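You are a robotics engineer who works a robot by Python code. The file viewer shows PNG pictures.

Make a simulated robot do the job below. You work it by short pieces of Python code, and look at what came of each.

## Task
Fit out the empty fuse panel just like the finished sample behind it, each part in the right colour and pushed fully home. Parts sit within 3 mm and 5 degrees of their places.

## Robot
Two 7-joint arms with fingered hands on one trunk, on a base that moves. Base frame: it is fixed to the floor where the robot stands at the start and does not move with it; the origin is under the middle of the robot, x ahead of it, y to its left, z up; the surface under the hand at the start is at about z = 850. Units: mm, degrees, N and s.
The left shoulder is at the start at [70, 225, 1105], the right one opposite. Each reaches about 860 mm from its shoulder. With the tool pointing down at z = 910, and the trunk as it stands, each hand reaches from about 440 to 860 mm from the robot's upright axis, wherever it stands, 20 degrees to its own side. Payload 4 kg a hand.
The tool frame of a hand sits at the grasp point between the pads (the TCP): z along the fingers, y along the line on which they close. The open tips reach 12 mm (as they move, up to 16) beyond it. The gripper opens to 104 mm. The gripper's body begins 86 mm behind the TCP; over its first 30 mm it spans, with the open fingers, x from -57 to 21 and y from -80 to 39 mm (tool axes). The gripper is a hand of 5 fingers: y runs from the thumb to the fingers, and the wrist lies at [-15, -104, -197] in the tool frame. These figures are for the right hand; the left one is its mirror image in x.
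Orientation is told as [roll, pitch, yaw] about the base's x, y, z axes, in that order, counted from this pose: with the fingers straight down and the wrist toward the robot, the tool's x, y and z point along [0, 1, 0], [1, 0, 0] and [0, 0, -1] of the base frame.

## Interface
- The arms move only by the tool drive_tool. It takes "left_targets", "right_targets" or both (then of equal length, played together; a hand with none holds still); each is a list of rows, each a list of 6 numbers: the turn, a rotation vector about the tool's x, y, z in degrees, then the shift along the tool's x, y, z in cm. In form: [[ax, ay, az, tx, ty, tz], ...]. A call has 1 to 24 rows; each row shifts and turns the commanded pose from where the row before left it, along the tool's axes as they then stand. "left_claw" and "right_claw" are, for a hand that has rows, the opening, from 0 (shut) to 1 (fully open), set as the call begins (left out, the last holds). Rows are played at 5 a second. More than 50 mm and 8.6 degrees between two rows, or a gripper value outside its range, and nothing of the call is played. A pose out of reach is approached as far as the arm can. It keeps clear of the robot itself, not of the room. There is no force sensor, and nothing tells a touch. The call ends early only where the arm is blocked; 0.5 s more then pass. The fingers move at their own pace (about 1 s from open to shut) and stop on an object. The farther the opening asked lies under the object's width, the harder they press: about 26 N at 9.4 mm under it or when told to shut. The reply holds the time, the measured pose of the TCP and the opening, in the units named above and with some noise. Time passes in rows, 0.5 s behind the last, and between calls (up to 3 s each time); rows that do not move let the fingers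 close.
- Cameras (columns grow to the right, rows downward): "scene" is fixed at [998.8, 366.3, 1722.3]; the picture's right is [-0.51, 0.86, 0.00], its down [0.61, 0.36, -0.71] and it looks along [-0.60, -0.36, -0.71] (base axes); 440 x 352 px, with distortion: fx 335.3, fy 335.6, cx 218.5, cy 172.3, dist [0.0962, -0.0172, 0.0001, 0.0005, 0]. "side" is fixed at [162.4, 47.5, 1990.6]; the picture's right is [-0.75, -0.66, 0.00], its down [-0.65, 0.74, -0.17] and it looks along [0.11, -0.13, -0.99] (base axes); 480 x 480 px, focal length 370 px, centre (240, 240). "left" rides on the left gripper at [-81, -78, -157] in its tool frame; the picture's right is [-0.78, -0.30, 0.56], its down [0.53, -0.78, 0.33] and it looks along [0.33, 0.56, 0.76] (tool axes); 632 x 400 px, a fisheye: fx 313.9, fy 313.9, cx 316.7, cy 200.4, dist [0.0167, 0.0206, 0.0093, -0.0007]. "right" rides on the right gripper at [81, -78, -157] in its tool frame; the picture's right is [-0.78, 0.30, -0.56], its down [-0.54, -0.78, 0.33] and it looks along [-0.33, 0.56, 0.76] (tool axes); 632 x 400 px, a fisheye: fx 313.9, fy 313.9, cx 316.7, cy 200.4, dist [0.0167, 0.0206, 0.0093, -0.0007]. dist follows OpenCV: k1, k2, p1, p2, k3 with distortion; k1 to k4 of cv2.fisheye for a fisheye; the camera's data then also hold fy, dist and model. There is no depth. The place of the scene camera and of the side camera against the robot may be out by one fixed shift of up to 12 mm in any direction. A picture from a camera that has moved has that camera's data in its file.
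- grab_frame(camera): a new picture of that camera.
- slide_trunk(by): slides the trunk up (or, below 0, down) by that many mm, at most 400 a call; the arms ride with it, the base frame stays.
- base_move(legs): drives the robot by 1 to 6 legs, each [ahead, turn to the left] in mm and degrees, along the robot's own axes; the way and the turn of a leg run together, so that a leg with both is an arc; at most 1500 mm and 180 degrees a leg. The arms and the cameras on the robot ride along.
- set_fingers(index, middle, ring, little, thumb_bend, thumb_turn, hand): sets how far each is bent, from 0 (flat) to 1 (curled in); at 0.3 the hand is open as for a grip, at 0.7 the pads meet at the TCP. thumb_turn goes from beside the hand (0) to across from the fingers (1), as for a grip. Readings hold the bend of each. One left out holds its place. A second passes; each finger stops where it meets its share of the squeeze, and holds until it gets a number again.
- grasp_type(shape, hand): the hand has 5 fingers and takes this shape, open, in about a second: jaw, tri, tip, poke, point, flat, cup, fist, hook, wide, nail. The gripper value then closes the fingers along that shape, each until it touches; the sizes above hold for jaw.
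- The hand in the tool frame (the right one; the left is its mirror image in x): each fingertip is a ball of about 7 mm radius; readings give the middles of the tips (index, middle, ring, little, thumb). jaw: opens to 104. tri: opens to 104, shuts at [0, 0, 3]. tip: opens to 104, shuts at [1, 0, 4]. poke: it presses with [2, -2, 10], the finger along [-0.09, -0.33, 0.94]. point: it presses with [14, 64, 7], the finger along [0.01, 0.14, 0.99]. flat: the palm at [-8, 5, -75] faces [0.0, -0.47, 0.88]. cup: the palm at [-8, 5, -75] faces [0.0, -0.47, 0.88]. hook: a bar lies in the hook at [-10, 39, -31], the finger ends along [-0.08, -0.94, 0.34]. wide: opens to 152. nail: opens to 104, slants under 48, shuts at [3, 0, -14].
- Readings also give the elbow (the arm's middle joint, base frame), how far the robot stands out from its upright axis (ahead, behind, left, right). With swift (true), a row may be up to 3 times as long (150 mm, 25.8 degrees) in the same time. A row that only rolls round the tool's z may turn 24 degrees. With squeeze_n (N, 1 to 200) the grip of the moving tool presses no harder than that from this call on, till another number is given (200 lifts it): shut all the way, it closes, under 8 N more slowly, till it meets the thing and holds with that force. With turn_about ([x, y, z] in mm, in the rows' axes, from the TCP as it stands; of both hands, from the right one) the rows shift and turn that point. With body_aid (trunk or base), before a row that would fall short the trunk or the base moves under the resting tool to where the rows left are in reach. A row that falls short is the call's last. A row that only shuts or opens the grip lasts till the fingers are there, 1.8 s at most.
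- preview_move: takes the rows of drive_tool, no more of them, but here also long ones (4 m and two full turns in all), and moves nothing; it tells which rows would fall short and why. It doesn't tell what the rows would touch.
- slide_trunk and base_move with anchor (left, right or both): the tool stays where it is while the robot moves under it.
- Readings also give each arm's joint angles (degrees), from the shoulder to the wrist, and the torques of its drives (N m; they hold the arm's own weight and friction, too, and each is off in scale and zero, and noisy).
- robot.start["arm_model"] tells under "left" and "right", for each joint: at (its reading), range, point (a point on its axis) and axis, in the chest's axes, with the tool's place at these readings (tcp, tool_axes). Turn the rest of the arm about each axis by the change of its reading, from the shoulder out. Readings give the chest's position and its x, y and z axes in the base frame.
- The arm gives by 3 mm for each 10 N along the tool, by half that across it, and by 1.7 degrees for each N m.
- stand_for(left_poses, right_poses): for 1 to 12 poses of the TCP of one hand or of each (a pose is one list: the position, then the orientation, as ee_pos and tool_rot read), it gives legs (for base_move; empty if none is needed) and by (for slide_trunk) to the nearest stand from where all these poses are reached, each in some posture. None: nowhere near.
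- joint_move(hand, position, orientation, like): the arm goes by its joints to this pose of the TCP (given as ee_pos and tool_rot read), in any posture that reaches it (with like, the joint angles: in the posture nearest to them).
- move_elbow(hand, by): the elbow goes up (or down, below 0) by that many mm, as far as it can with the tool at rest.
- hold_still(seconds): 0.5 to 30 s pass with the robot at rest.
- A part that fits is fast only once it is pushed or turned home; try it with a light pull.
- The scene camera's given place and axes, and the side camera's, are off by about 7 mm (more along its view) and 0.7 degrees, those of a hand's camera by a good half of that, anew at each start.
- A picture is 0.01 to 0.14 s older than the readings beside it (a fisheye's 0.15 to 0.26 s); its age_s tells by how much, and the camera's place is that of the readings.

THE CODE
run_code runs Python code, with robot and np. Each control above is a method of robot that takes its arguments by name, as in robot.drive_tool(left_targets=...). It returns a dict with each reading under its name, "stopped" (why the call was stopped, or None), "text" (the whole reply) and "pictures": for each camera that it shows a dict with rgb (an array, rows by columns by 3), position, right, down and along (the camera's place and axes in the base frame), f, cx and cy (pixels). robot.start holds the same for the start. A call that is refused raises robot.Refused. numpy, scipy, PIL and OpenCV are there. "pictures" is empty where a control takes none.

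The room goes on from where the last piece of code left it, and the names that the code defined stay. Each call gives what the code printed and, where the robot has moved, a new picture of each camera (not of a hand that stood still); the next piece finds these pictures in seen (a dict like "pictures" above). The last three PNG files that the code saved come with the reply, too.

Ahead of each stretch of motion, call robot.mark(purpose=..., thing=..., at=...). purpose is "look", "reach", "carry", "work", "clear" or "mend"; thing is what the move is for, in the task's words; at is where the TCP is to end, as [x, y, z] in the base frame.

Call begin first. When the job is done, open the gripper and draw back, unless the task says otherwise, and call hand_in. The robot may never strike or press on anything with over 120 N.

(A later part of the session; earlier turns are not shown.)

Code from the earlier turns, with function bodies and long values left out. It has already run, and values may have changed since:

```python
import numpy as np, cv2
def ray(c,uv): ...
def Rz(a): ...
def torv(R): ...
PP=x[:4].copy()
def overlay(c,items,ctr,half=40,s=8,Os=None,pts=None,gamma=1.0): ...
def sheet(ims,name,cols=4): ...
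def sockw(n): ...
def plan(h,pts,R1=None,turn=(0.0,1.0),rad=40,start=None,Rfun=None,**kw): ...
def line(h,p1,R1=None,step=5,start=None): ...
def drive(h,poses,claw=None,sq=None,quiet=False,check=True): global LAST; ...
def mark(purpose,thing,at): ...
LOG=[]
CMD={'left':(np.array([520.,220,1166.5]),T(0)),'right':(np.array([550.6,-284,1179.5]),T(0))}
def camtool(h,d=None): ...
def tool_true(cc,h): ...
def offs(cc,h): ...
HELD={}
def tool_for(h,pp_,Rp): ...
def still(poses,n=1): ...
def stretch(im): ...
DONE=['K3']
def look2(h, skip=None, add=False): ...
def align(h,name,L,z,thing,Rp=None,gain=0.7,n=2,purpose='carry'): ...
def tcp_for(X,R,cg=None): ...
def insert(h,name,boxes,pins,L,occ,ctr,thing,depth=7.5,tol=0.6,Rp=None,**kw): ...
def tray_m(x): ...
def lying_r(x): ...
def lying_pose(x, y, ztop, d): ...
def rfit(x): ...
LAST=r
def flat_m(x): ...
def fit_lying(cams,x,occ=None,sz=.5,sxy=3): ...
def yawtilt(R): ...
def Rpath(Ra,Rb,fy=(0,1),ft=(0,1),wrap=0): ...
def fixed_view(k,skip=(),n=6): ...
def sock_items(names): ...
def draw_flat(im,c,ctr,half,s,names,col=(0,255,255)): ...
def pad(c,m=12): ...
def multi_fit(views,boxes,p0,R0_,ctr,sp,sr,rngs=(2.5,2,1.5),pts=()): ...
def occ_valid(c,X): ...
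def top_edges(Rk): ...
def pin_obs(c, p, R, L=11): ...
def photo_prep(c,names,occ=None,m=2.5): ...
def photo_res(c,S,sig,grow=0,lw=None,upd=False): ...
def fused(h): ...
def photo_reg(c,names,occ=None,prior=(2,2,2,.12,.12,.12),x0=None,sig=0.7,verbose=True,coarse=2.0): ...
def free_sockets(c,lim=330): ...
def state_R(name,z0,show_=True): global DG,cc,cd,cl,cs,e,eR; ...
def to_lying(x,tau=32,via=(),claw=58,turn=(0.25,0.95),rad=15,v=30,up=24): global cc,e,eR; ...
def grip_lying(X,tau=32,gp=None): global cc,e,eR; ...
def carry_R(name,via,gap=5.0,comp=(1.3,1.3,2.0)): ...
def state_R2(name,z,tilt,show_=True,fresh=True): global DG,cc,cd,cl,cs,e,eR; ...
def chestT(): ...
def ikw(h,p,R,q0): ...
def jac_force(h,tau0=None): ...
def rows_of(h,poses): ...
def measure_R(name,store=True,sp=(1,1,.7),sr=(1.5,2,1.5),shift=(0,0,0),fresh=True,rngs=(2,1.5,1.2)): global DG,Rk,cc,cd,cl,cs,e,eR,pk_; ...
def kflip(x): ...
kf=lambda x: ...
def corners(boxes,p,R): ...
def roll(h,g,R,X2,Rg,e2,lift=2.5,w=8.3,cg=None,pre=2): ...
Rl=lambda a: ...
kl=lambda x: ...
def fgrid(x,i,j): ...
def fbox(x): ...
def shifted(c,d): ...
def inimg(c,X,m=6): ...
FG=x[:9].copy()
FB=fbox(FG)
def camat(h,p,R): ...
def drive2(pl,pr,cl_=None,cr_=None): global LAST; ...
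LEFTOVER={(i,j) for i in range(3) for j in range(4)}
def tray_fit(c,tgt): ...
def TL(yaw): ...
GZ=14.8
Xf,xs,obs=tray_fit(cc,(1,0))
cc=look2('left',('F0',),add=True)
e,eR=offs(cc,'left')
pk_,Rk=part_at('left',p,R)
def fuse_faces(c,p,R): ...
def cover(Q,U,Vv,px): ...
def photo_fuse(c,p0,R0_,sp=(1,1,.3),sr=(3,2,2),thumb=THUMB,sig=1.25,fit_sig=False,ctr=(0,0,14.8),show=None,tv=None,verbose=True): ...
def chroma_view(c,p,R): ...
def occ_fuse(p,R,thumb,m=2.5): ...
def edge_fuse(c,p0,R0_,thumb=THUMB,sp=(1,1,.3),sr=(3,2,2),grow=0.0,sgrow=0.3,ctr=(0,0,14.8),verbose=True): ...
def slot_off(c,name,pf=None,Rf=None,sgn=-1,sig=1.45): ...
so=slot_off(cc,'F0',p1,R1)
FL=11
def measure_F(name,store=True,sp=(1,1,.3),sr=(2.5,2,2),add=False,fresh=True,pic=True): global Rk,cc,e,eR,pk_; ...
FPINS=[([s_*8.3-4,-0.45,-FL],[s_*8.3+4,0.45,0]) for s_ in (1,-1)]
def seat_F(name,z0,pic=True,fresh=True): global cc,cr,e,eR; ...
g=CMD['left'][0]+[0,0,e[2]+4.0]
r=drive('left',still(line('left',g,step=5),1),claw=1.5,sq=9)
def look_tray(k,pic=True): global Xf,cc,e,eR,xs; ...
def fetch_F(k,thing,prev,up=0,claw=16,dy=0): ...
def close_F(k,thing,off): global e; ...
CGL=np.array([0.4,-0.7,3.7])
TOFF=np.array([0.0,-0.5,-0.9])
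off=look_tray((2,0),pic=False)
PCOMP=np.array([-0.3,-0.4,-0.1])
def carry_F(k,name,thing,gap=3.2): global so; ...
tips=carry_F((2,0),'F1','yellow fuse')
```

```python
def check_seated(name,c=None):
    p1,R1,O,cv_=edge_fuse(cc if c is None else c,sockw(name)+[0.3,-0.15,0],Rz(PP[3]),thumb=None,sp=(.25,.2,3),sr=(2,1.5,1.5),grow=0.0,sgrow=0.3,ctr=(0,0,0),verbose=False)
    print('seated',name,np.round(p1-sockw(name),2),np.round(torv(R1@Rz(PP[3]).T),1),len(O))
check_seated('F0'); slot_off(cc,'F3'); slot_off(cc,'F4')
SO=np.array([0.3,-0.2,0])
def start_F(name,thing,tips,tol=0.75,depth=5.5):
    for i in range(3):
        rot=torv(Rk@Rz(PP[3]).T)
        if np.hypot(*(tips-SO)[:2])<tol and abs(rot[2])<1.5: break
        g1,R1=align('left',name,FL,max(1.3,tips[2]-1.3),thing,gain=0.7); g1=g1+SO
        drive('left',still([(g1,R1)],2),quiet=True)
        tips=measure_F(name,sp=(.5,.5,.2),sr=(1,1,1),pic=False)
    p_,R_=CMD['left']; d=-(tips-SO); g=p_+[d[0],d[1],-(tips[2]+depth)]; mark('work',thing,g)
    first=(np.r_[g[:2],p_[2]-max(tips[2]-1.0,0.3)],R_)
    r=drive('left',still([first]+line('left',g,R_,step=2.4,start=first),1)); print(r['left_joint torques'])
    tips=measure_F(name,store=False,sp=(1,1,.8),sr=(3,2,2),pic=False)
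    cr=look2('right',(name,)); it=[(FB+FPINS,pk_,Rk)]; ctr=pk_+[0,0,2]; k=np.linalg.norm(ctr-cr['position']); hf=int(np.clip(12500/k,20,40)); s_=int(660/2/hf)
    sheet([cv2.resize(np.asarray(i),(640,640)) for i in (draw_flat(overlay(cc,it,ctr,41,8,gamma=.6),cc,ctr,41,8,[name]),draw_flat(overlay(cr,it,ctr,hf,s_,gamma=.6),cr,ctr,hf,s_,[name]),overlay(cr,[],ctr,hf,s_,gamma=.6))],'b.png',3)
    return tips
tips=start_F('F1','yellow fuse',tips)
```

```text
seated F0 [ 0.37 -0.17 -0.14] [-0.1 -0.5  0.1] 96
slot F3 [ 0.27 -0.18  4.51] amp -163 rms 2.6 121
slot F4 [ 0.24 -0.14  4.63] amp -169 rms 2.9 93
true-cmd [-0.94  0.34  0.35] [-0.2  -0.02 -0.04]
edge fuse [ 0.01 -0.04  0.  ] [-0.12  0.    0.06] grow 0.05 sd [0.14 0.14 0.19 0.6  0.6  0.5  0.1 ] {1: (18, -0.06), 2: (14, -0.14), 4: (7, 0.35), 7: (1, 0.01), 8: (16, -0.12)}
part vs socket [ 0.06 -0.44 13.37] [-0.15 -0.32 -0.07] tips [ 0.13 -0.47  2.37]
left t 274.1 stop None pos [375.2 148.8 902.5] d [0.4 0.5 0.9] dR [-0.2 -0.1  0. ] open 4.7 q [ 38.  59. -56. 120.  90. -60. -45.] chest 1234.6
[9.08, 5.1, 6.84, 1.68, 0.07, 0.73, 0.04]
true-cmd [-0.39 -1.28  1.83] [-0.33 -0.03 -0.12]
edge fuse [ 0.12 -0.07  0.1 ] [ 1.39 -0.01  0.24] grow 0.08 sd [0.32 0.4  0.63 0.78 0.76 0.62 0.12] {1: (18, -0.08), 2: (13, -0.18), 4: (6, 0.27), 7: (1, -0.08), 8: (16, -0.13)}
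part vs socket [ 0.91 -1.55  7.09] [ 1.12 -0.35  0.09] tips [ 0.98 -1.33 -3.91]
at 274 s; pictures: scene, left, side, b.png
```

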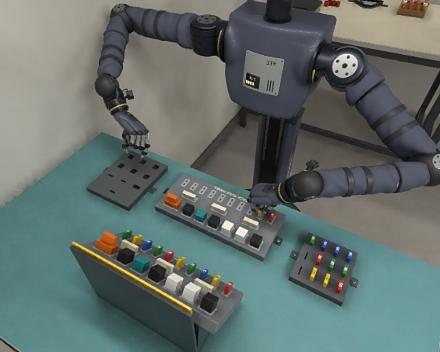

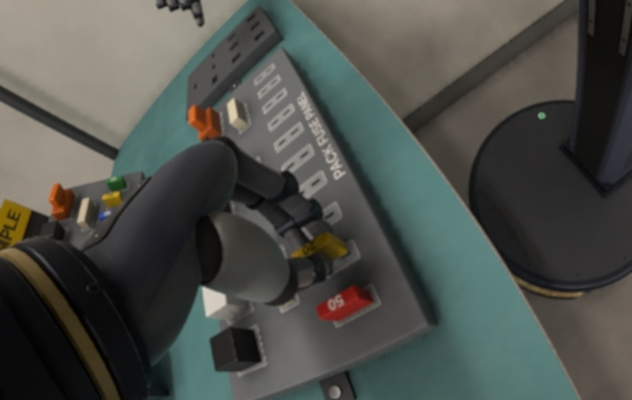

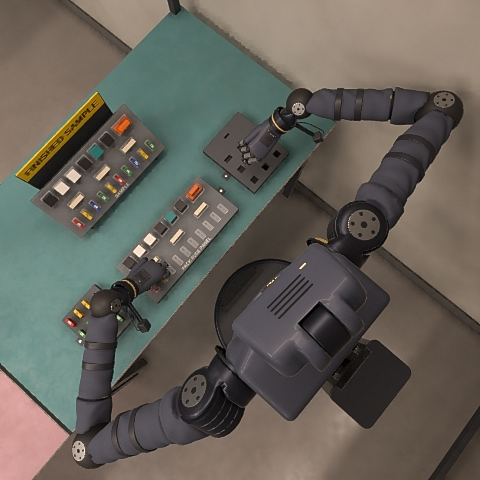

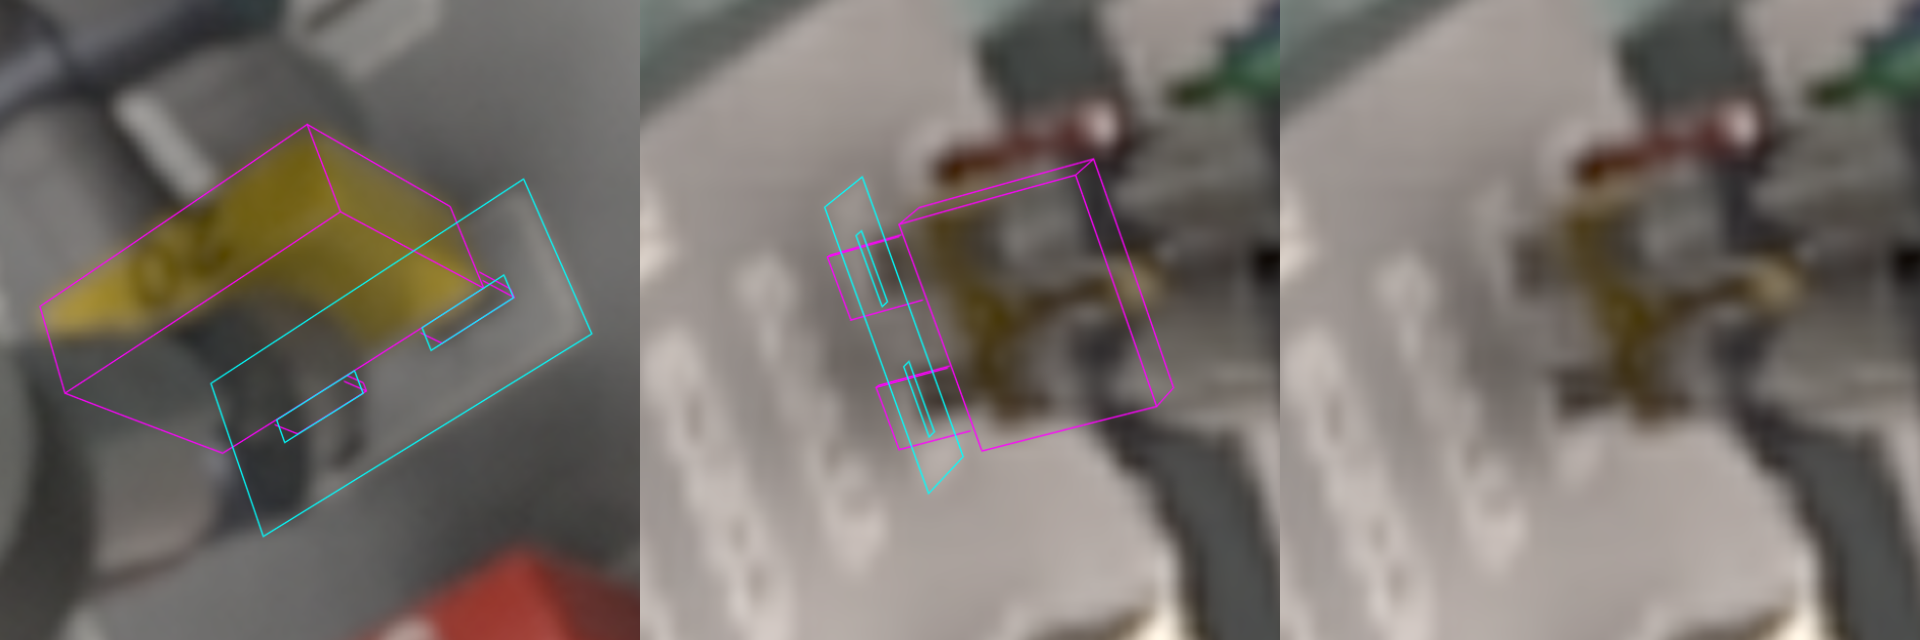

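```python
def local_off(name,c=None):
    p1,R1,O,cv_=edge_fuse(cc if c is None else c,sockw(name)+[0.3,-0.15,0],Rz(PP[3]),thumb=None,sp=(2,2,.02),sr=(1,1,1),grow=0.0,sgrow=0.3,ctr=(0,0,0),verbose=False)
    print('local',name,np.round(p1-sockw(name),2),np.round(torv(R1@Rz(PP[3]).T),1),len(O)); return p1-sockw(name)
local_off('F0'); slot_off(cc,'F3'); slot_off(cc,'F4')
X=seat_F('F1',8.5,fresh=True)
```

```text
local F0 [ 0.21 -0.09 -0.  ] [-0.3  0.   0. ] 99
slot F3 [ 0.17 -0.18  4.45] amp -155 rms 2.3 126
slot F4 [ 0.17 -0.2   4.71] amp -165 rms 2.6 96
true-cmd [-0.41 -1.25  1.84] [-0.33 -0.04 -0.11]
seat F1 [ 0.05 -0.25  9.27] [ 0.6 -0.9  0.5] 55 tips [[-9.5, -10.2, 12.8], [7.3, -10.5, 13.5], [-0.2, 9.8, 12.7]]
at 274 s; pictures: a.png
```

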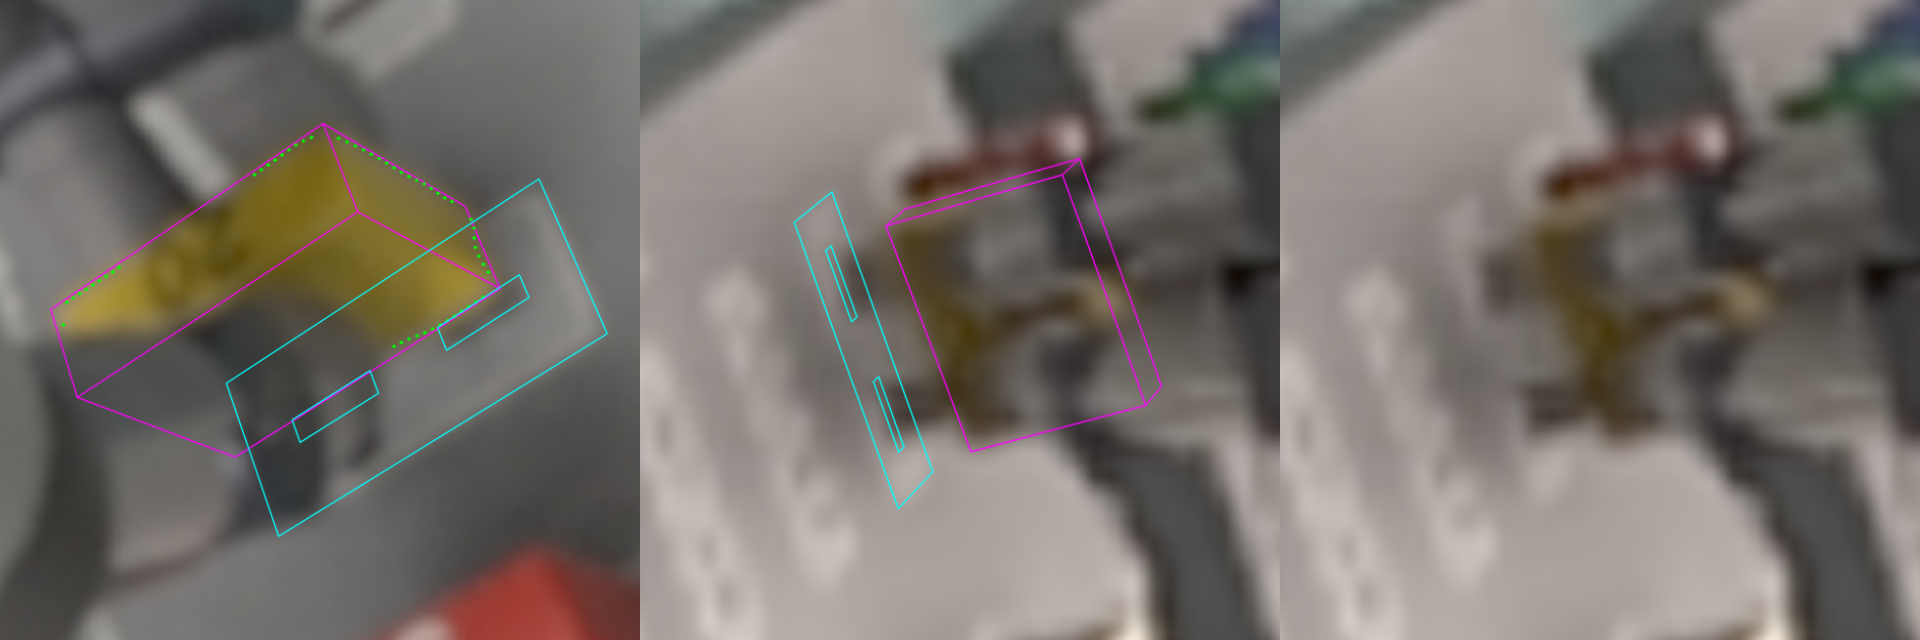

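```python
def home_F(name,thing,z,dxy=(0,0)):
    g=CMD['left'][0]+[dxy[0],dxy[1],-(z+9.0-max(e[2]-1.9,0))]; mark('work',thing,g)
    r=drive('left',still(line('left',g,step=3.2),1),claw=0,sq=20); print(r['left_joint torques'])
    X=seat_F(name,0.5)
    if X[2]>0.7:
        g=CMD['left'][0]+[0,0,-3.5]; mark('work',thing,g)
        r=drive('left',still(line('left',g,step=3.5),1),claw=0,sq=20); X=seat_F(name,0.5)
    if X[2]>0.7: print('NOT HOME'); return X
    g=CMD['left'][0]+[0,0,e[2]+4.0]; mark('work',thing,g)
    r=drive('left',still(line('left',g,step=5),1),claw=1.5,sq=9); print(r['left_joint torques'])
    return seat_F(name,0.3)
X=home_F('F1','yellow fuse',9.2)
```

```text
left t 275.6 stop None pos [375.1 148.1 892.5] d [ 0.3 -0.2  9.1] dR [-0.5 -0.5  0.2] open 4.9 q [ 36.  59. -56. 119.  89. -59. -46.] chest 1236.6
[4.12, 5.0, 1.59, -0.03, -1.17, -0.13, -0.25]
true-cmd [-0.6  -1.26 10.08] [-0.51 -0.45  0.08]
seat F1 [ 0.2  -0.16  0.78] [-0.7  0.2 -0.2] 54 tips [[-10.0, -8.9, 11.7], [8.9, -9.2, 12.6], [0.2, 8.6, 12.5]]
left t 276.1 stop None pos [375.7 148.2 892.2] d [ 0.9 -0.1 12.3] dR [-0.6 -0.5  0.2] open 4.9 q [ 36.  59. -56. 119.  89. -58. -47.] chest 1235.6
true-cmd [-0.45 -1.02 13.22] [-0.55 -0.57  0.06]
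seat F1 [ 0.24 -0.13  0.48] [-0.8  0.5 -0.3] 55 tips [[-9.9, -8.7, 11.7], [9.0, -9.0, 12.5], [0.3, 8.7, 11.4]]
left t 277.4 stop None pos [374.7 149.3 893.4] d [-0.1  1.  -3.7] dR [-0.1 -0.1  0.1] open 4.6 q [ 37.  59. -56. 120.  90. -60. -46.] chest 1236.2
[11.57, 4.68, 9.76, 3.02, 0.84, 1.22, 0.14]
true-cmd [-0.42  0.24 -2.35] [-0.16 -0.01 -0.08]
seat F1 [ 0.35 -0.1  -0.16] [-1.  -0.4  0.3] 55 tips [[-9.1, -9.0, 13.7], [7.9, -8.3, 13.9], [-1.4, 10.2, 12.7]]
at 277 s; pictures: scene, left, side, a.png
```

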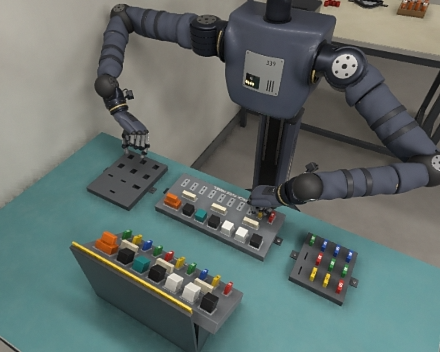

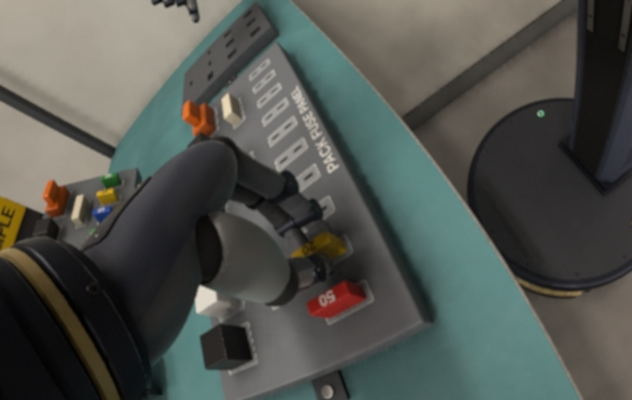

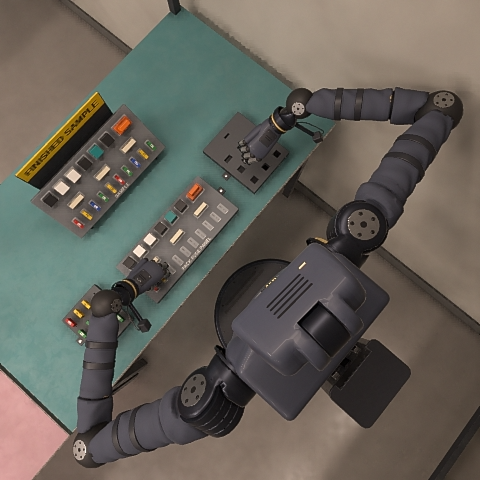

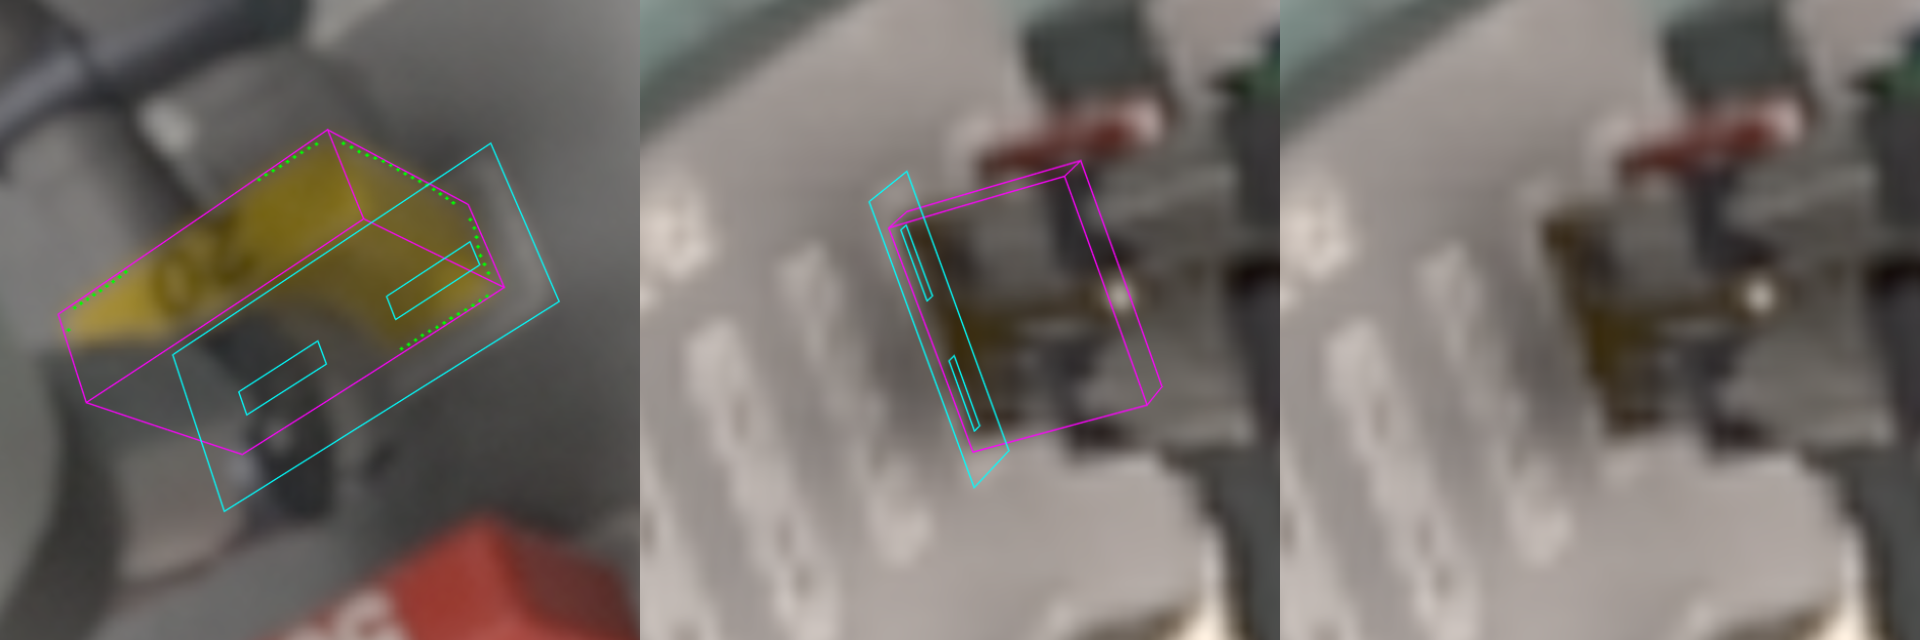

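```python
DONE.append('F1')
ct=camtool('left')
for nm,uv,x_ in [('mid tip',(299.6,237.7),9),('mid dip',(286.5,223.5),9),('idx tip',(320.5,224.9),-8.5),('idx dip',(307.5,213.5),-8.5),('thumb cap',(322,275),0),('thumb link',(305,284),0)]:
    d=ray(ct,np.array(uv,float)); d=d[1] if isinstance(d,tuple) else d
    t=(x_-ct['position'][0])/d[0]; print(nm,np.round(ct['position']+t*d,1))
cs=fixed_view('scene')
sheet([overlay(cs,[],sockw('F1')+[0,0,30],30,15,gamma=.7)],'a.png')
```

```text
mid tip [ 9.  15.2  2.6]
mid dip [ 9.  23.2 -8.1]
idx tip [-8.5 14.8  2.9]
idx dip [-8.5 19.5 -9.2]
thumb cap [  0.  -17.8  -1.6]
thumb link [  0.  -26.6 -22.9]
at 277 s; pictures: a.png
```

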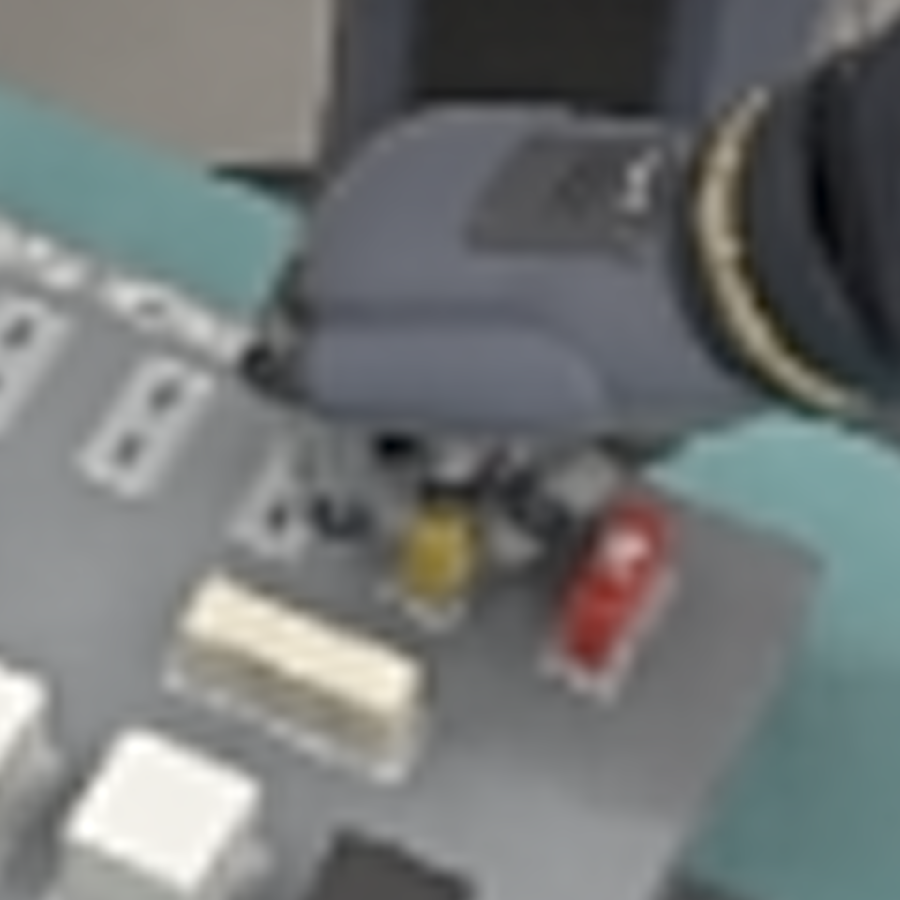

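```python
def close_F(k,thing,off,want=(0,0,0)):
    d=off-np.array(want)
    if abs(d[0])>1.6 or abs(d[1])>0.8 or abs(d[2])>1.6:
        g=CMD['left'][0]-Rz(FG[3])@d; mark('reach',thing,g); drive('left',still([(g,CMD['left'][1])],1),quiet=True)
    r=drive('left',[CMD['left']]*3,claw=1.5,sq=9)
    look_tray(k); p,R=tool_true(cc,'left')
    p1,R1,O,cv_=edge_fuse(cc,Xf,Rz(FG[3]),sp=(.6,.8,.3),sr=(1.5,1,1.5),grow=0.1,sgrow=0.15)
    HELD['left']=(R.T@(p1-p),R.T@R1); print('held',np.round(HELD['left'][0],2))
    assert 1.0<r['left_opening']<7.5
off=fetch_F((0,1),'blue fuse','yellow fuse',up=19,claw=14,dy=0.6)
want=np.array([0,0.6,0.8])
g=CMD['left'][0]-Rz(FG[3])@(off-want); mark('reach','blue fuse',g); R_=CMD['left'][1]
drive('left',still([(g+[0,0,z_],R_) for z_ in (16,11,6,2,0)],2))
off=look_tray((0,1))
```

```text
10
left t 280.8 stop None pos [386.8 348.7 909. ] d [ 0.4  0.2 -1.9] dR [-0.4 -0.  -0.1] open 13.7 q [ 28.  81. -46. 104. 119. -64. -82.] chest 1235.3
true-cmd [-0.51 -0.69 -0.27] [-0.41 -0.04 -0.28]
tray shift [-0.43 -0.34 -0.68 -0.01] n 8 tgt pts [48]
pinch off [-0.08 -0.27 18.51] tips [[-8.8, -15.6, 33.4], [8.7, -15.3, 34.2], [-0.6, 13.0, 32.5]]
left t 282.3 stop None pos [388.1 349.7 894.7] d [1.7 0.4 1.5] dR [-0.4 -0.  -0.1] open 13.1 q [ 27.  80. -46. 102. 119. -63. -84.] chest 1235.3
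true-cmd [-0.05 -1.26  1.44] [-0.5  -0.02 -0.26]
tray shift [-0.43 -0.67 -0.93  0.  ] n 8 tgt pts [33]
pinch off [0.45 0.34 2.75] tips [[-8.2, -15.0, 17.7], [9.3, -14.7, 18.4], [-0.1, 13.6, 16.8]]
at 282 s; pictures: scene, left, side, b.png
```

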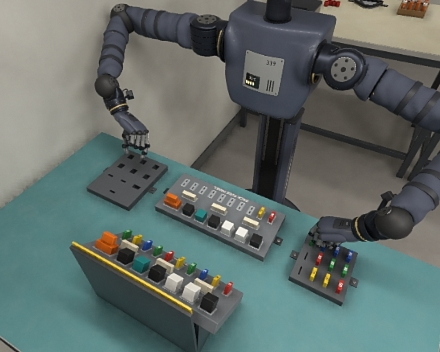

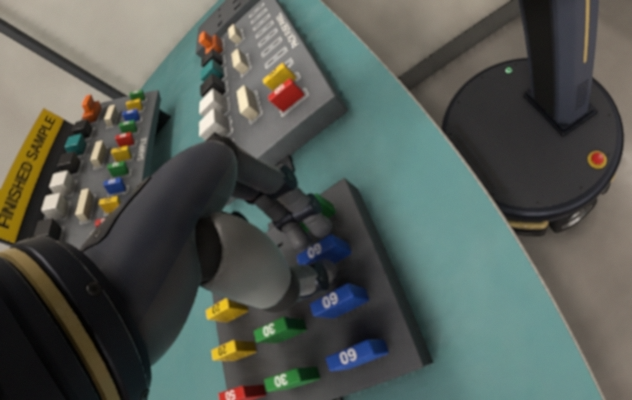

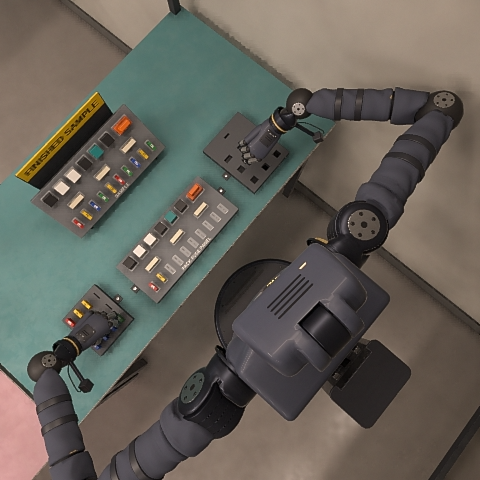

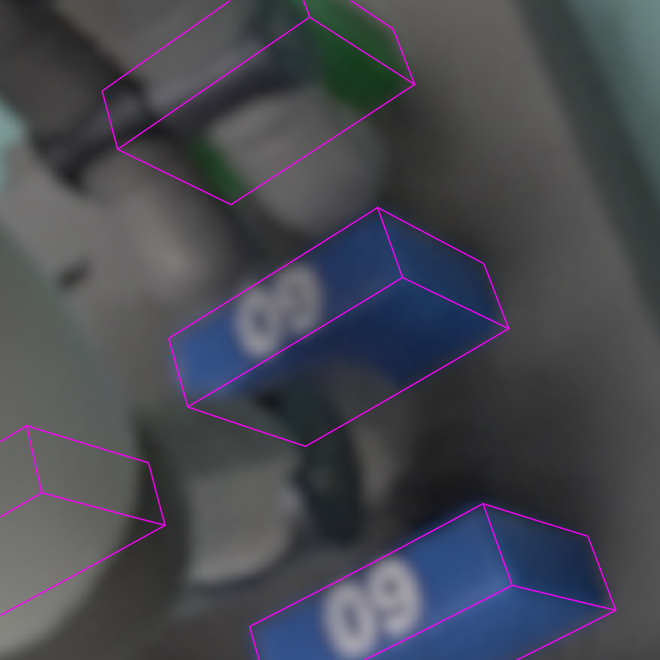

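```python
print(type(LOG[-1]), list(LOG[-1].keys())[:8] if isinstance(LOG[-1],dict) else len(LOG[-1]))
for L in LOG[-3:]:
    d=L if isinstance(L,dict) else [z for z in L if isinstance(z,dict)][0]
    print(d.get('left_joint torques'),d.get('left_fingertips'))
print(np.round(jac_force('left')[:,2],2))
```

```text
<class 'tuple'> 3
[9.79, 5.08, 7.94, 2.32, 0.39, 0.78, 0.07] [[-8.3, 14.6, 4.4], [9.2, 14.4, 3.6], [25.4, -3.6, -64.9], [36.7, -5.4, -69.9], [-0.1, -14.0, 3.8]]
[8.64, 10.05, 8.45, 0.76, 0.52, 0.36, 0.02] [[-8.3, 14.6, 4.4], [9.2, 14.4, 3.6], [25.0, -6.9, -56.1], [36.8, -7.9, -62.3], [-0.1, -14.0, 3.8]]
[6.47, 9.98, 7.51, 0.78, 0.19, 0.38, 0.02] [[-8.3, 14.6, 4.4], [9.2, 14.4, 3.6], [25.0, -6.9, -56.1], [36.8, -7.9, -62.3], [-0.1, -14.0, 3.8]]
[0.32 0.11 0.3  0.1  0.11 0.   0.01]
at 282 s; pictures: none, as the robot has not moved
```

```python
close_F((0,1),'blue fuse',off,want=off)
tips=carry_F((0,1),'F2','blue fuse')
check_seated('F1'); local_off('F1')
```

```text
left t 283.9 stop None pos [388.  350.  894.6] d [1.6 0.7 1.4] dR [-0.3 -0.   0. ] open 4.9 q [ 27.  80. -46. 102. 118. -64. -84.] chest 1235.3
true-cmd [-0.85 -0.91  1.56] [-0.39  0.02 -0.25]
tray shift [-1.03 -0.49 -0.32 -0.03] n 8 tgt pts [30]
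pinch off [0.25 0.51 2.27] tips [[-8.9, -9.4, 16.0], [8.9, -9.3, 17.2], [-0.3, 9.3, 17.0]]
edge fuse [-0.13  0.08 -0.07] [-2.55 -0.51  1.86] grow -0.0 sd [0.18 0.19 0.29 0.69 0.67 0.57 0.13] {1: (18, 0.23), 2: (17, 0.03), 4: (7, 0.52), 8: (14, -0.11)}
held [ 0.16 -0.48 20.85]
12
left t 287.0 stop None pos [378.4 112.1 912.5] d [ 1.7 -0.3 -0.3] dR [-0.1 -0.1  0.2] open 6.1 q [ 42.  52. -57. 121.  83. -65. -34.] chest 1232.9
true-cmd [0.27 0.14 0.24] [-0.22 -0.04  0.08]
edge fuse [-0.16  0.19 -0.01] [0.02 0.52 0.19] grow 0.09 sd [0.18 0.18 0.29 0.7  0.74 0.57 0.13] {1: (18, -0.09), 2: (17, -0.14), 4: (7, 0.17), 8: (14, -0.13)}
part vs socket [ 0.59  0.51 14.52] [-0.19  0.49  0.28] tips [0.5  0.47 3.52]
slot F2 [ 0.13 -0.31  4.03] amp -69 rms 3.7 143
seated F1 [ 0.55  0.03 -0.14] [0.5 0.2 0.2] 91
local F1 [ 0.59  0.08 -0.  ] [ 0.6 -0.2  0.2] 91
at 287 s; pictures: scene, left, side, b.png, a.png
```

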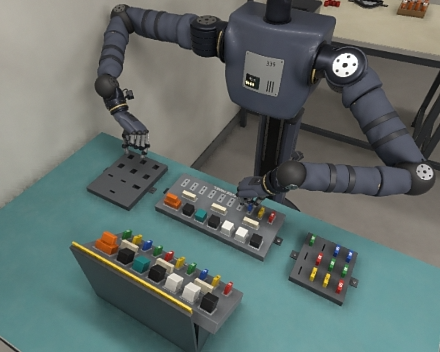

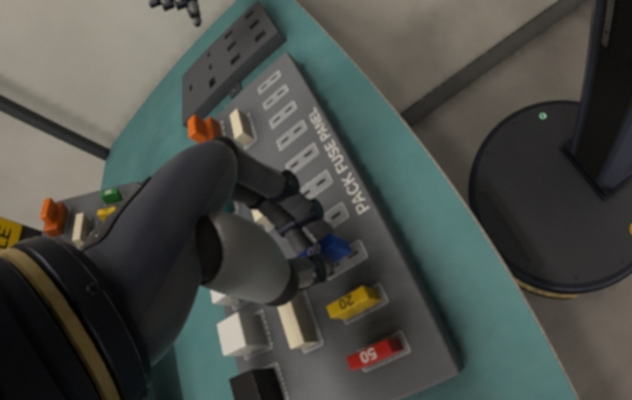

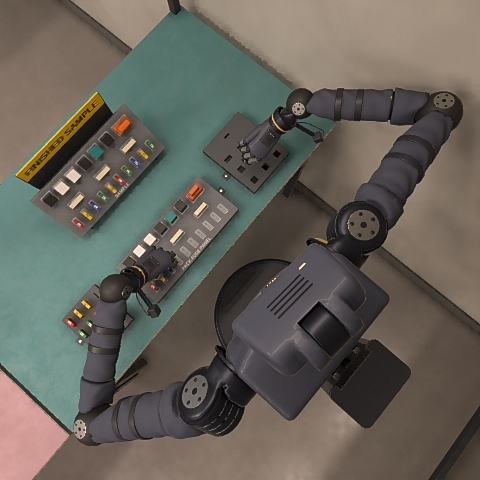

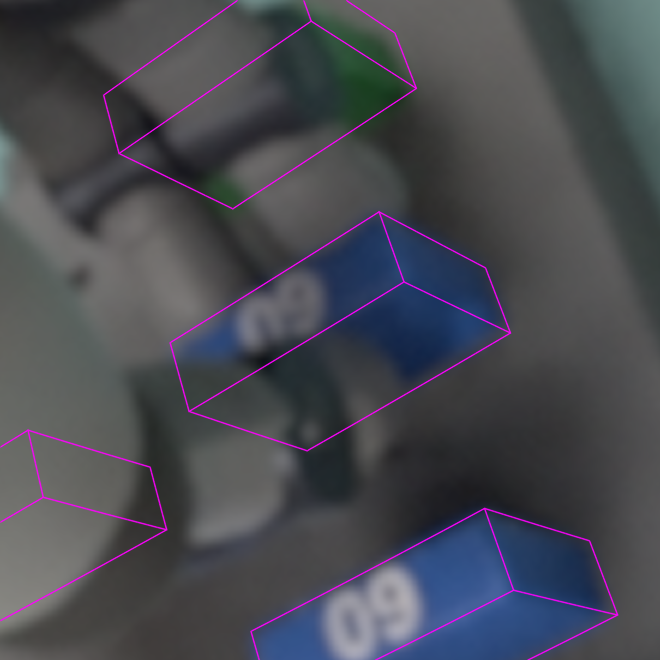

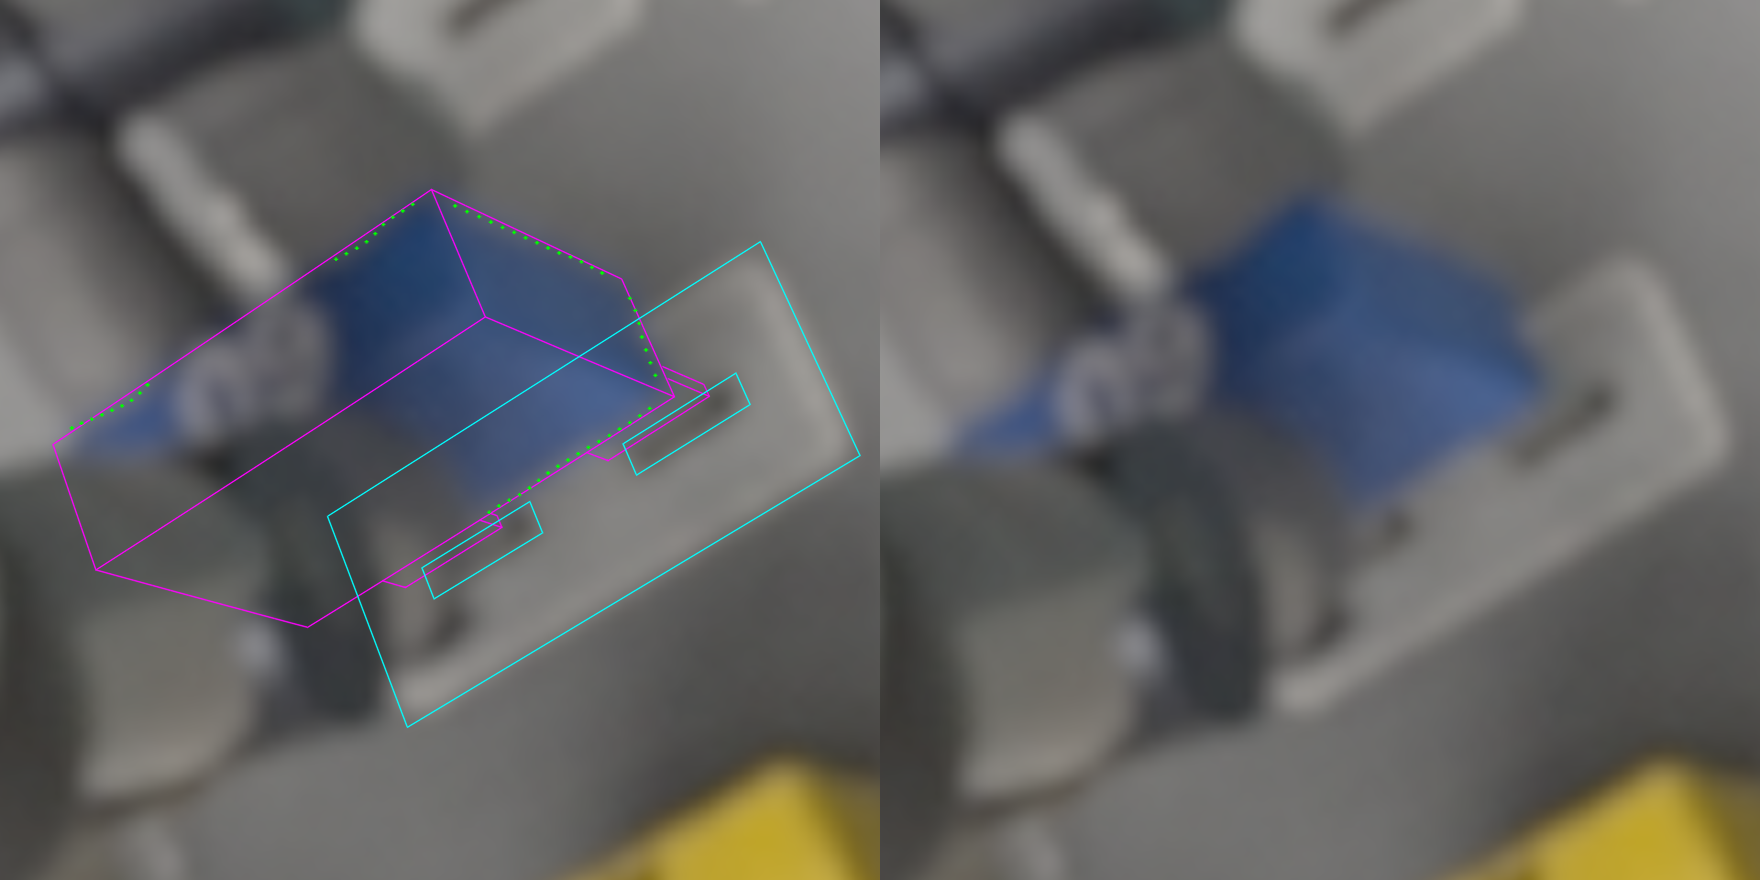

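```python
SO=np.array([0.3,0.0,0])
tips=start_F('F2','blue fuse',tips)
X=seat_F('F2',8,pic=False,fresh=False)
```

```text
left t 288.1 stop None pos [378.2 112.2 903.1] d [ 1.7  0.3 -0.7] dR [-0.2 -0.1  0.2] open 6.6 q [ 41.  52. -58. 121.  82. -65. -35.] chest 1232.9
[9.73, 3.45, 6.5, 1.92, -0.09, 0.72, -0.05]
true-cmd [-0.12 -0.92  2.21] [-0.39 -0.14  0.02]
edge fuse [ 0.32 -0.19  0.15] [ 0.13 -1.46  0.49] grow 0.07 sd [0.31 0.39 0.7  0.84 0.83 0.64 0.14] {1: (18, 0.01), 2: (16, -0.08), 4: (7, 0.51), 8: (14, -0.14)}
part vs socket [ 0.74 -1.23  7.62] [-0.24 -1.07  0.7 ] tips [ 0.95 -1.28 -3.38]
true-cmd [-0.12 -0.92  2.21] [-0.39 -0.14  0.02]
seat F2 [ 0.04 -0.26  9.59] [-0.6 -1.4  0.9] 55 tips [[-8.6, -10.3, 13.6], [9.4, -10.2, 15.7], [0.2, 8.2, 15.3]]
at 288 s; pictures: scene, left, side, b.png
```

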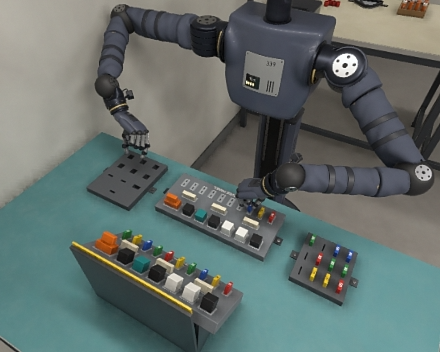

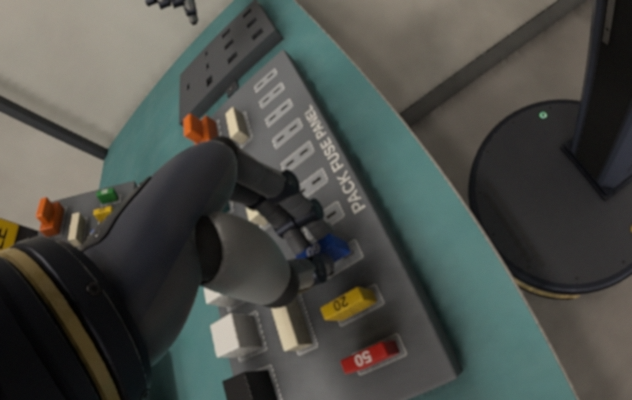

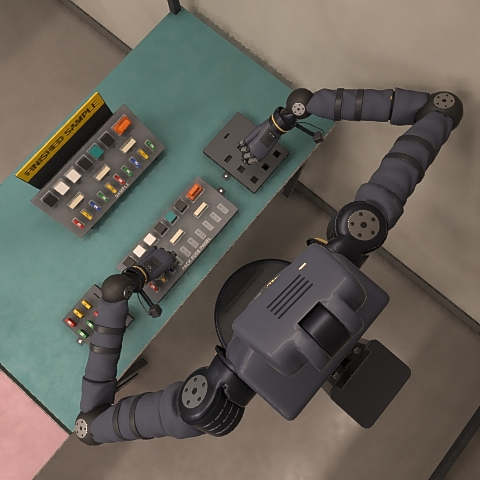

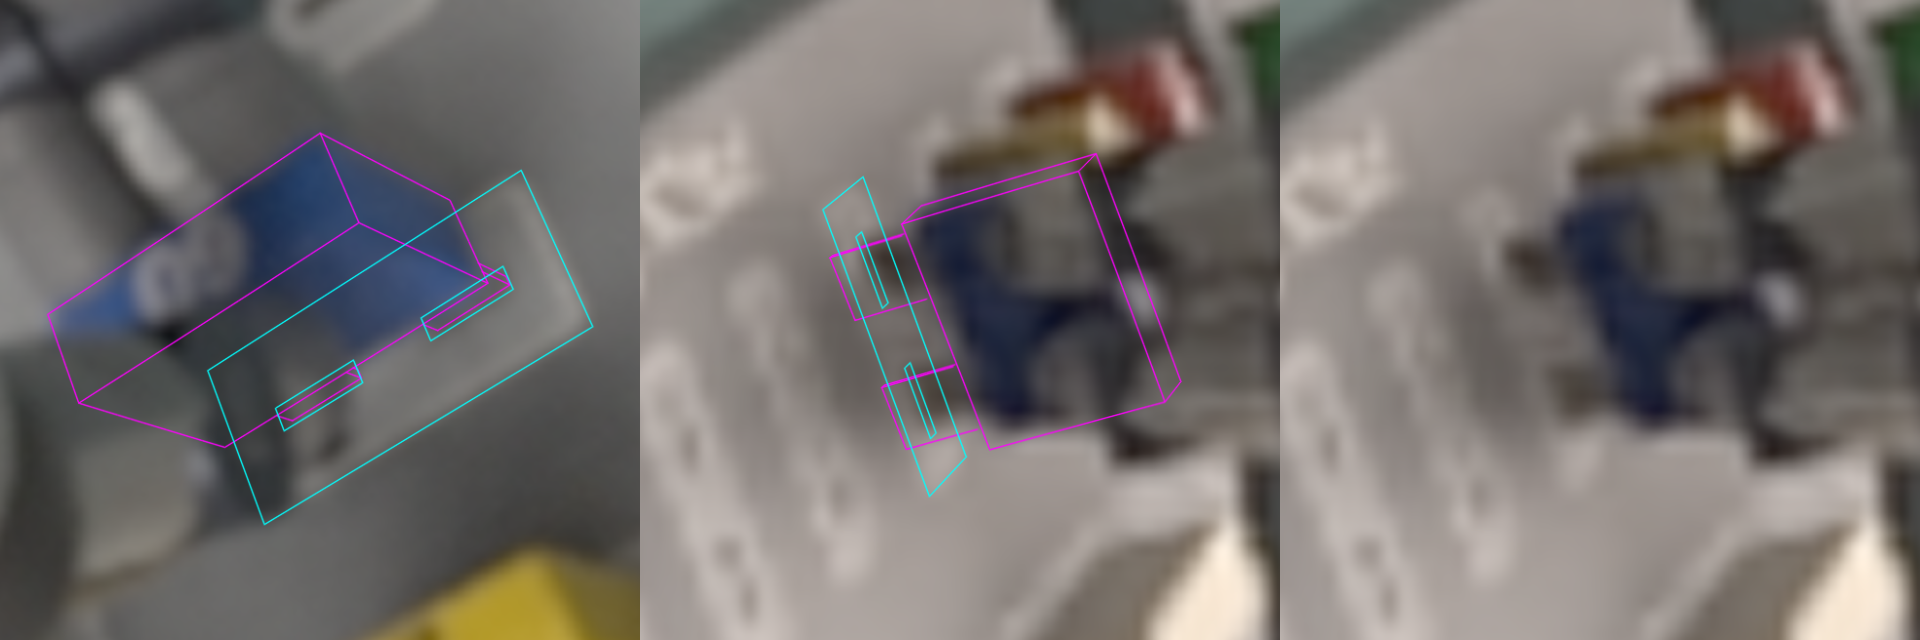

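```python
def home_F(name,thing,z,dxy=(0,0)):
    g=CMD['left'][0]+[dxy[0],dxy[1],-(z+9.8-max(e[2]-1.9,0))]; mark('work',thing,g)
    r=drive('left',still(line('left',g,step=3.3),1),claw=0,sq=20); print(r['left_joint torques'])
    X=seat_F(name,0.5)
    if X[2]>1.0:
        g=CMD['left'][0]+[0,0,-3.5]; mark('work',thing,g)
        r=drive('left',still(line('left',g,step=3.5),1),claw=0,sq=20); X=seat_F(name,0.5)
    if X[2]>1.0: print('NOT HOME'); return X
    g=CMD['left'][0]+[0,0,e[2]+4.0]; mark('work',thing,g)
    r=drive('left',still(line('left',g,step=5),1),claw=1.5,sq=9); print(r['left_joint torques'])
    return seat_F(name,0.3)
X=home_F('F2','blue fuse',9.2,dxy=(0,0.4))
```

```text
left t 289.7 stop None pos [377.2 112.2 895.5] d [ 0.7 -0.1 10.4] dR [-0.6 -0.5  0.2] open 5.1 q [ 40.  52. -58. 120.  81. -63. -36.] chest 1235.0
[2.6, 3.36, -0.03, -1.47, -1.26, -0.3, -0.2]
true-cmd [-0.6  -1.31 11.05] [-0.65 -0.59  0.03]
seat F2 [ 0.16 -0.18  0.88] [ 0.1 -1.4  0.5] 54 tips [[-7.7, -9.5, 15.3], [7.7, -9.3, 14.1], [-0.4, 8.1, 14.2]]
left t 290.8 stop None pos [378.9 113.8 898.3] d [ 2.4  1.5 -1.9] dR [-0.3  0.1  0.2] open 4.6 q [ 40.  52. -58. 121.  82. -64. -35.] chest 1233.3
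[11.39, 3.79, 8.96, 2.98, 0.74, 0.82, 0.07]
true-cmd [-0.53 -0.04 -1.68] [-0.29  0.12  0.04]
seat F2 [ 0.3  -0.1   0.27] [-0.8 -0.5 -0.1] 55 tips [[-8.9, -8.6, 16.5], [7.4, -9.3, 17.5], [-0.5, 9.4, 17.1]]
at 291 s; pictures: scene, left, side, a.png
```

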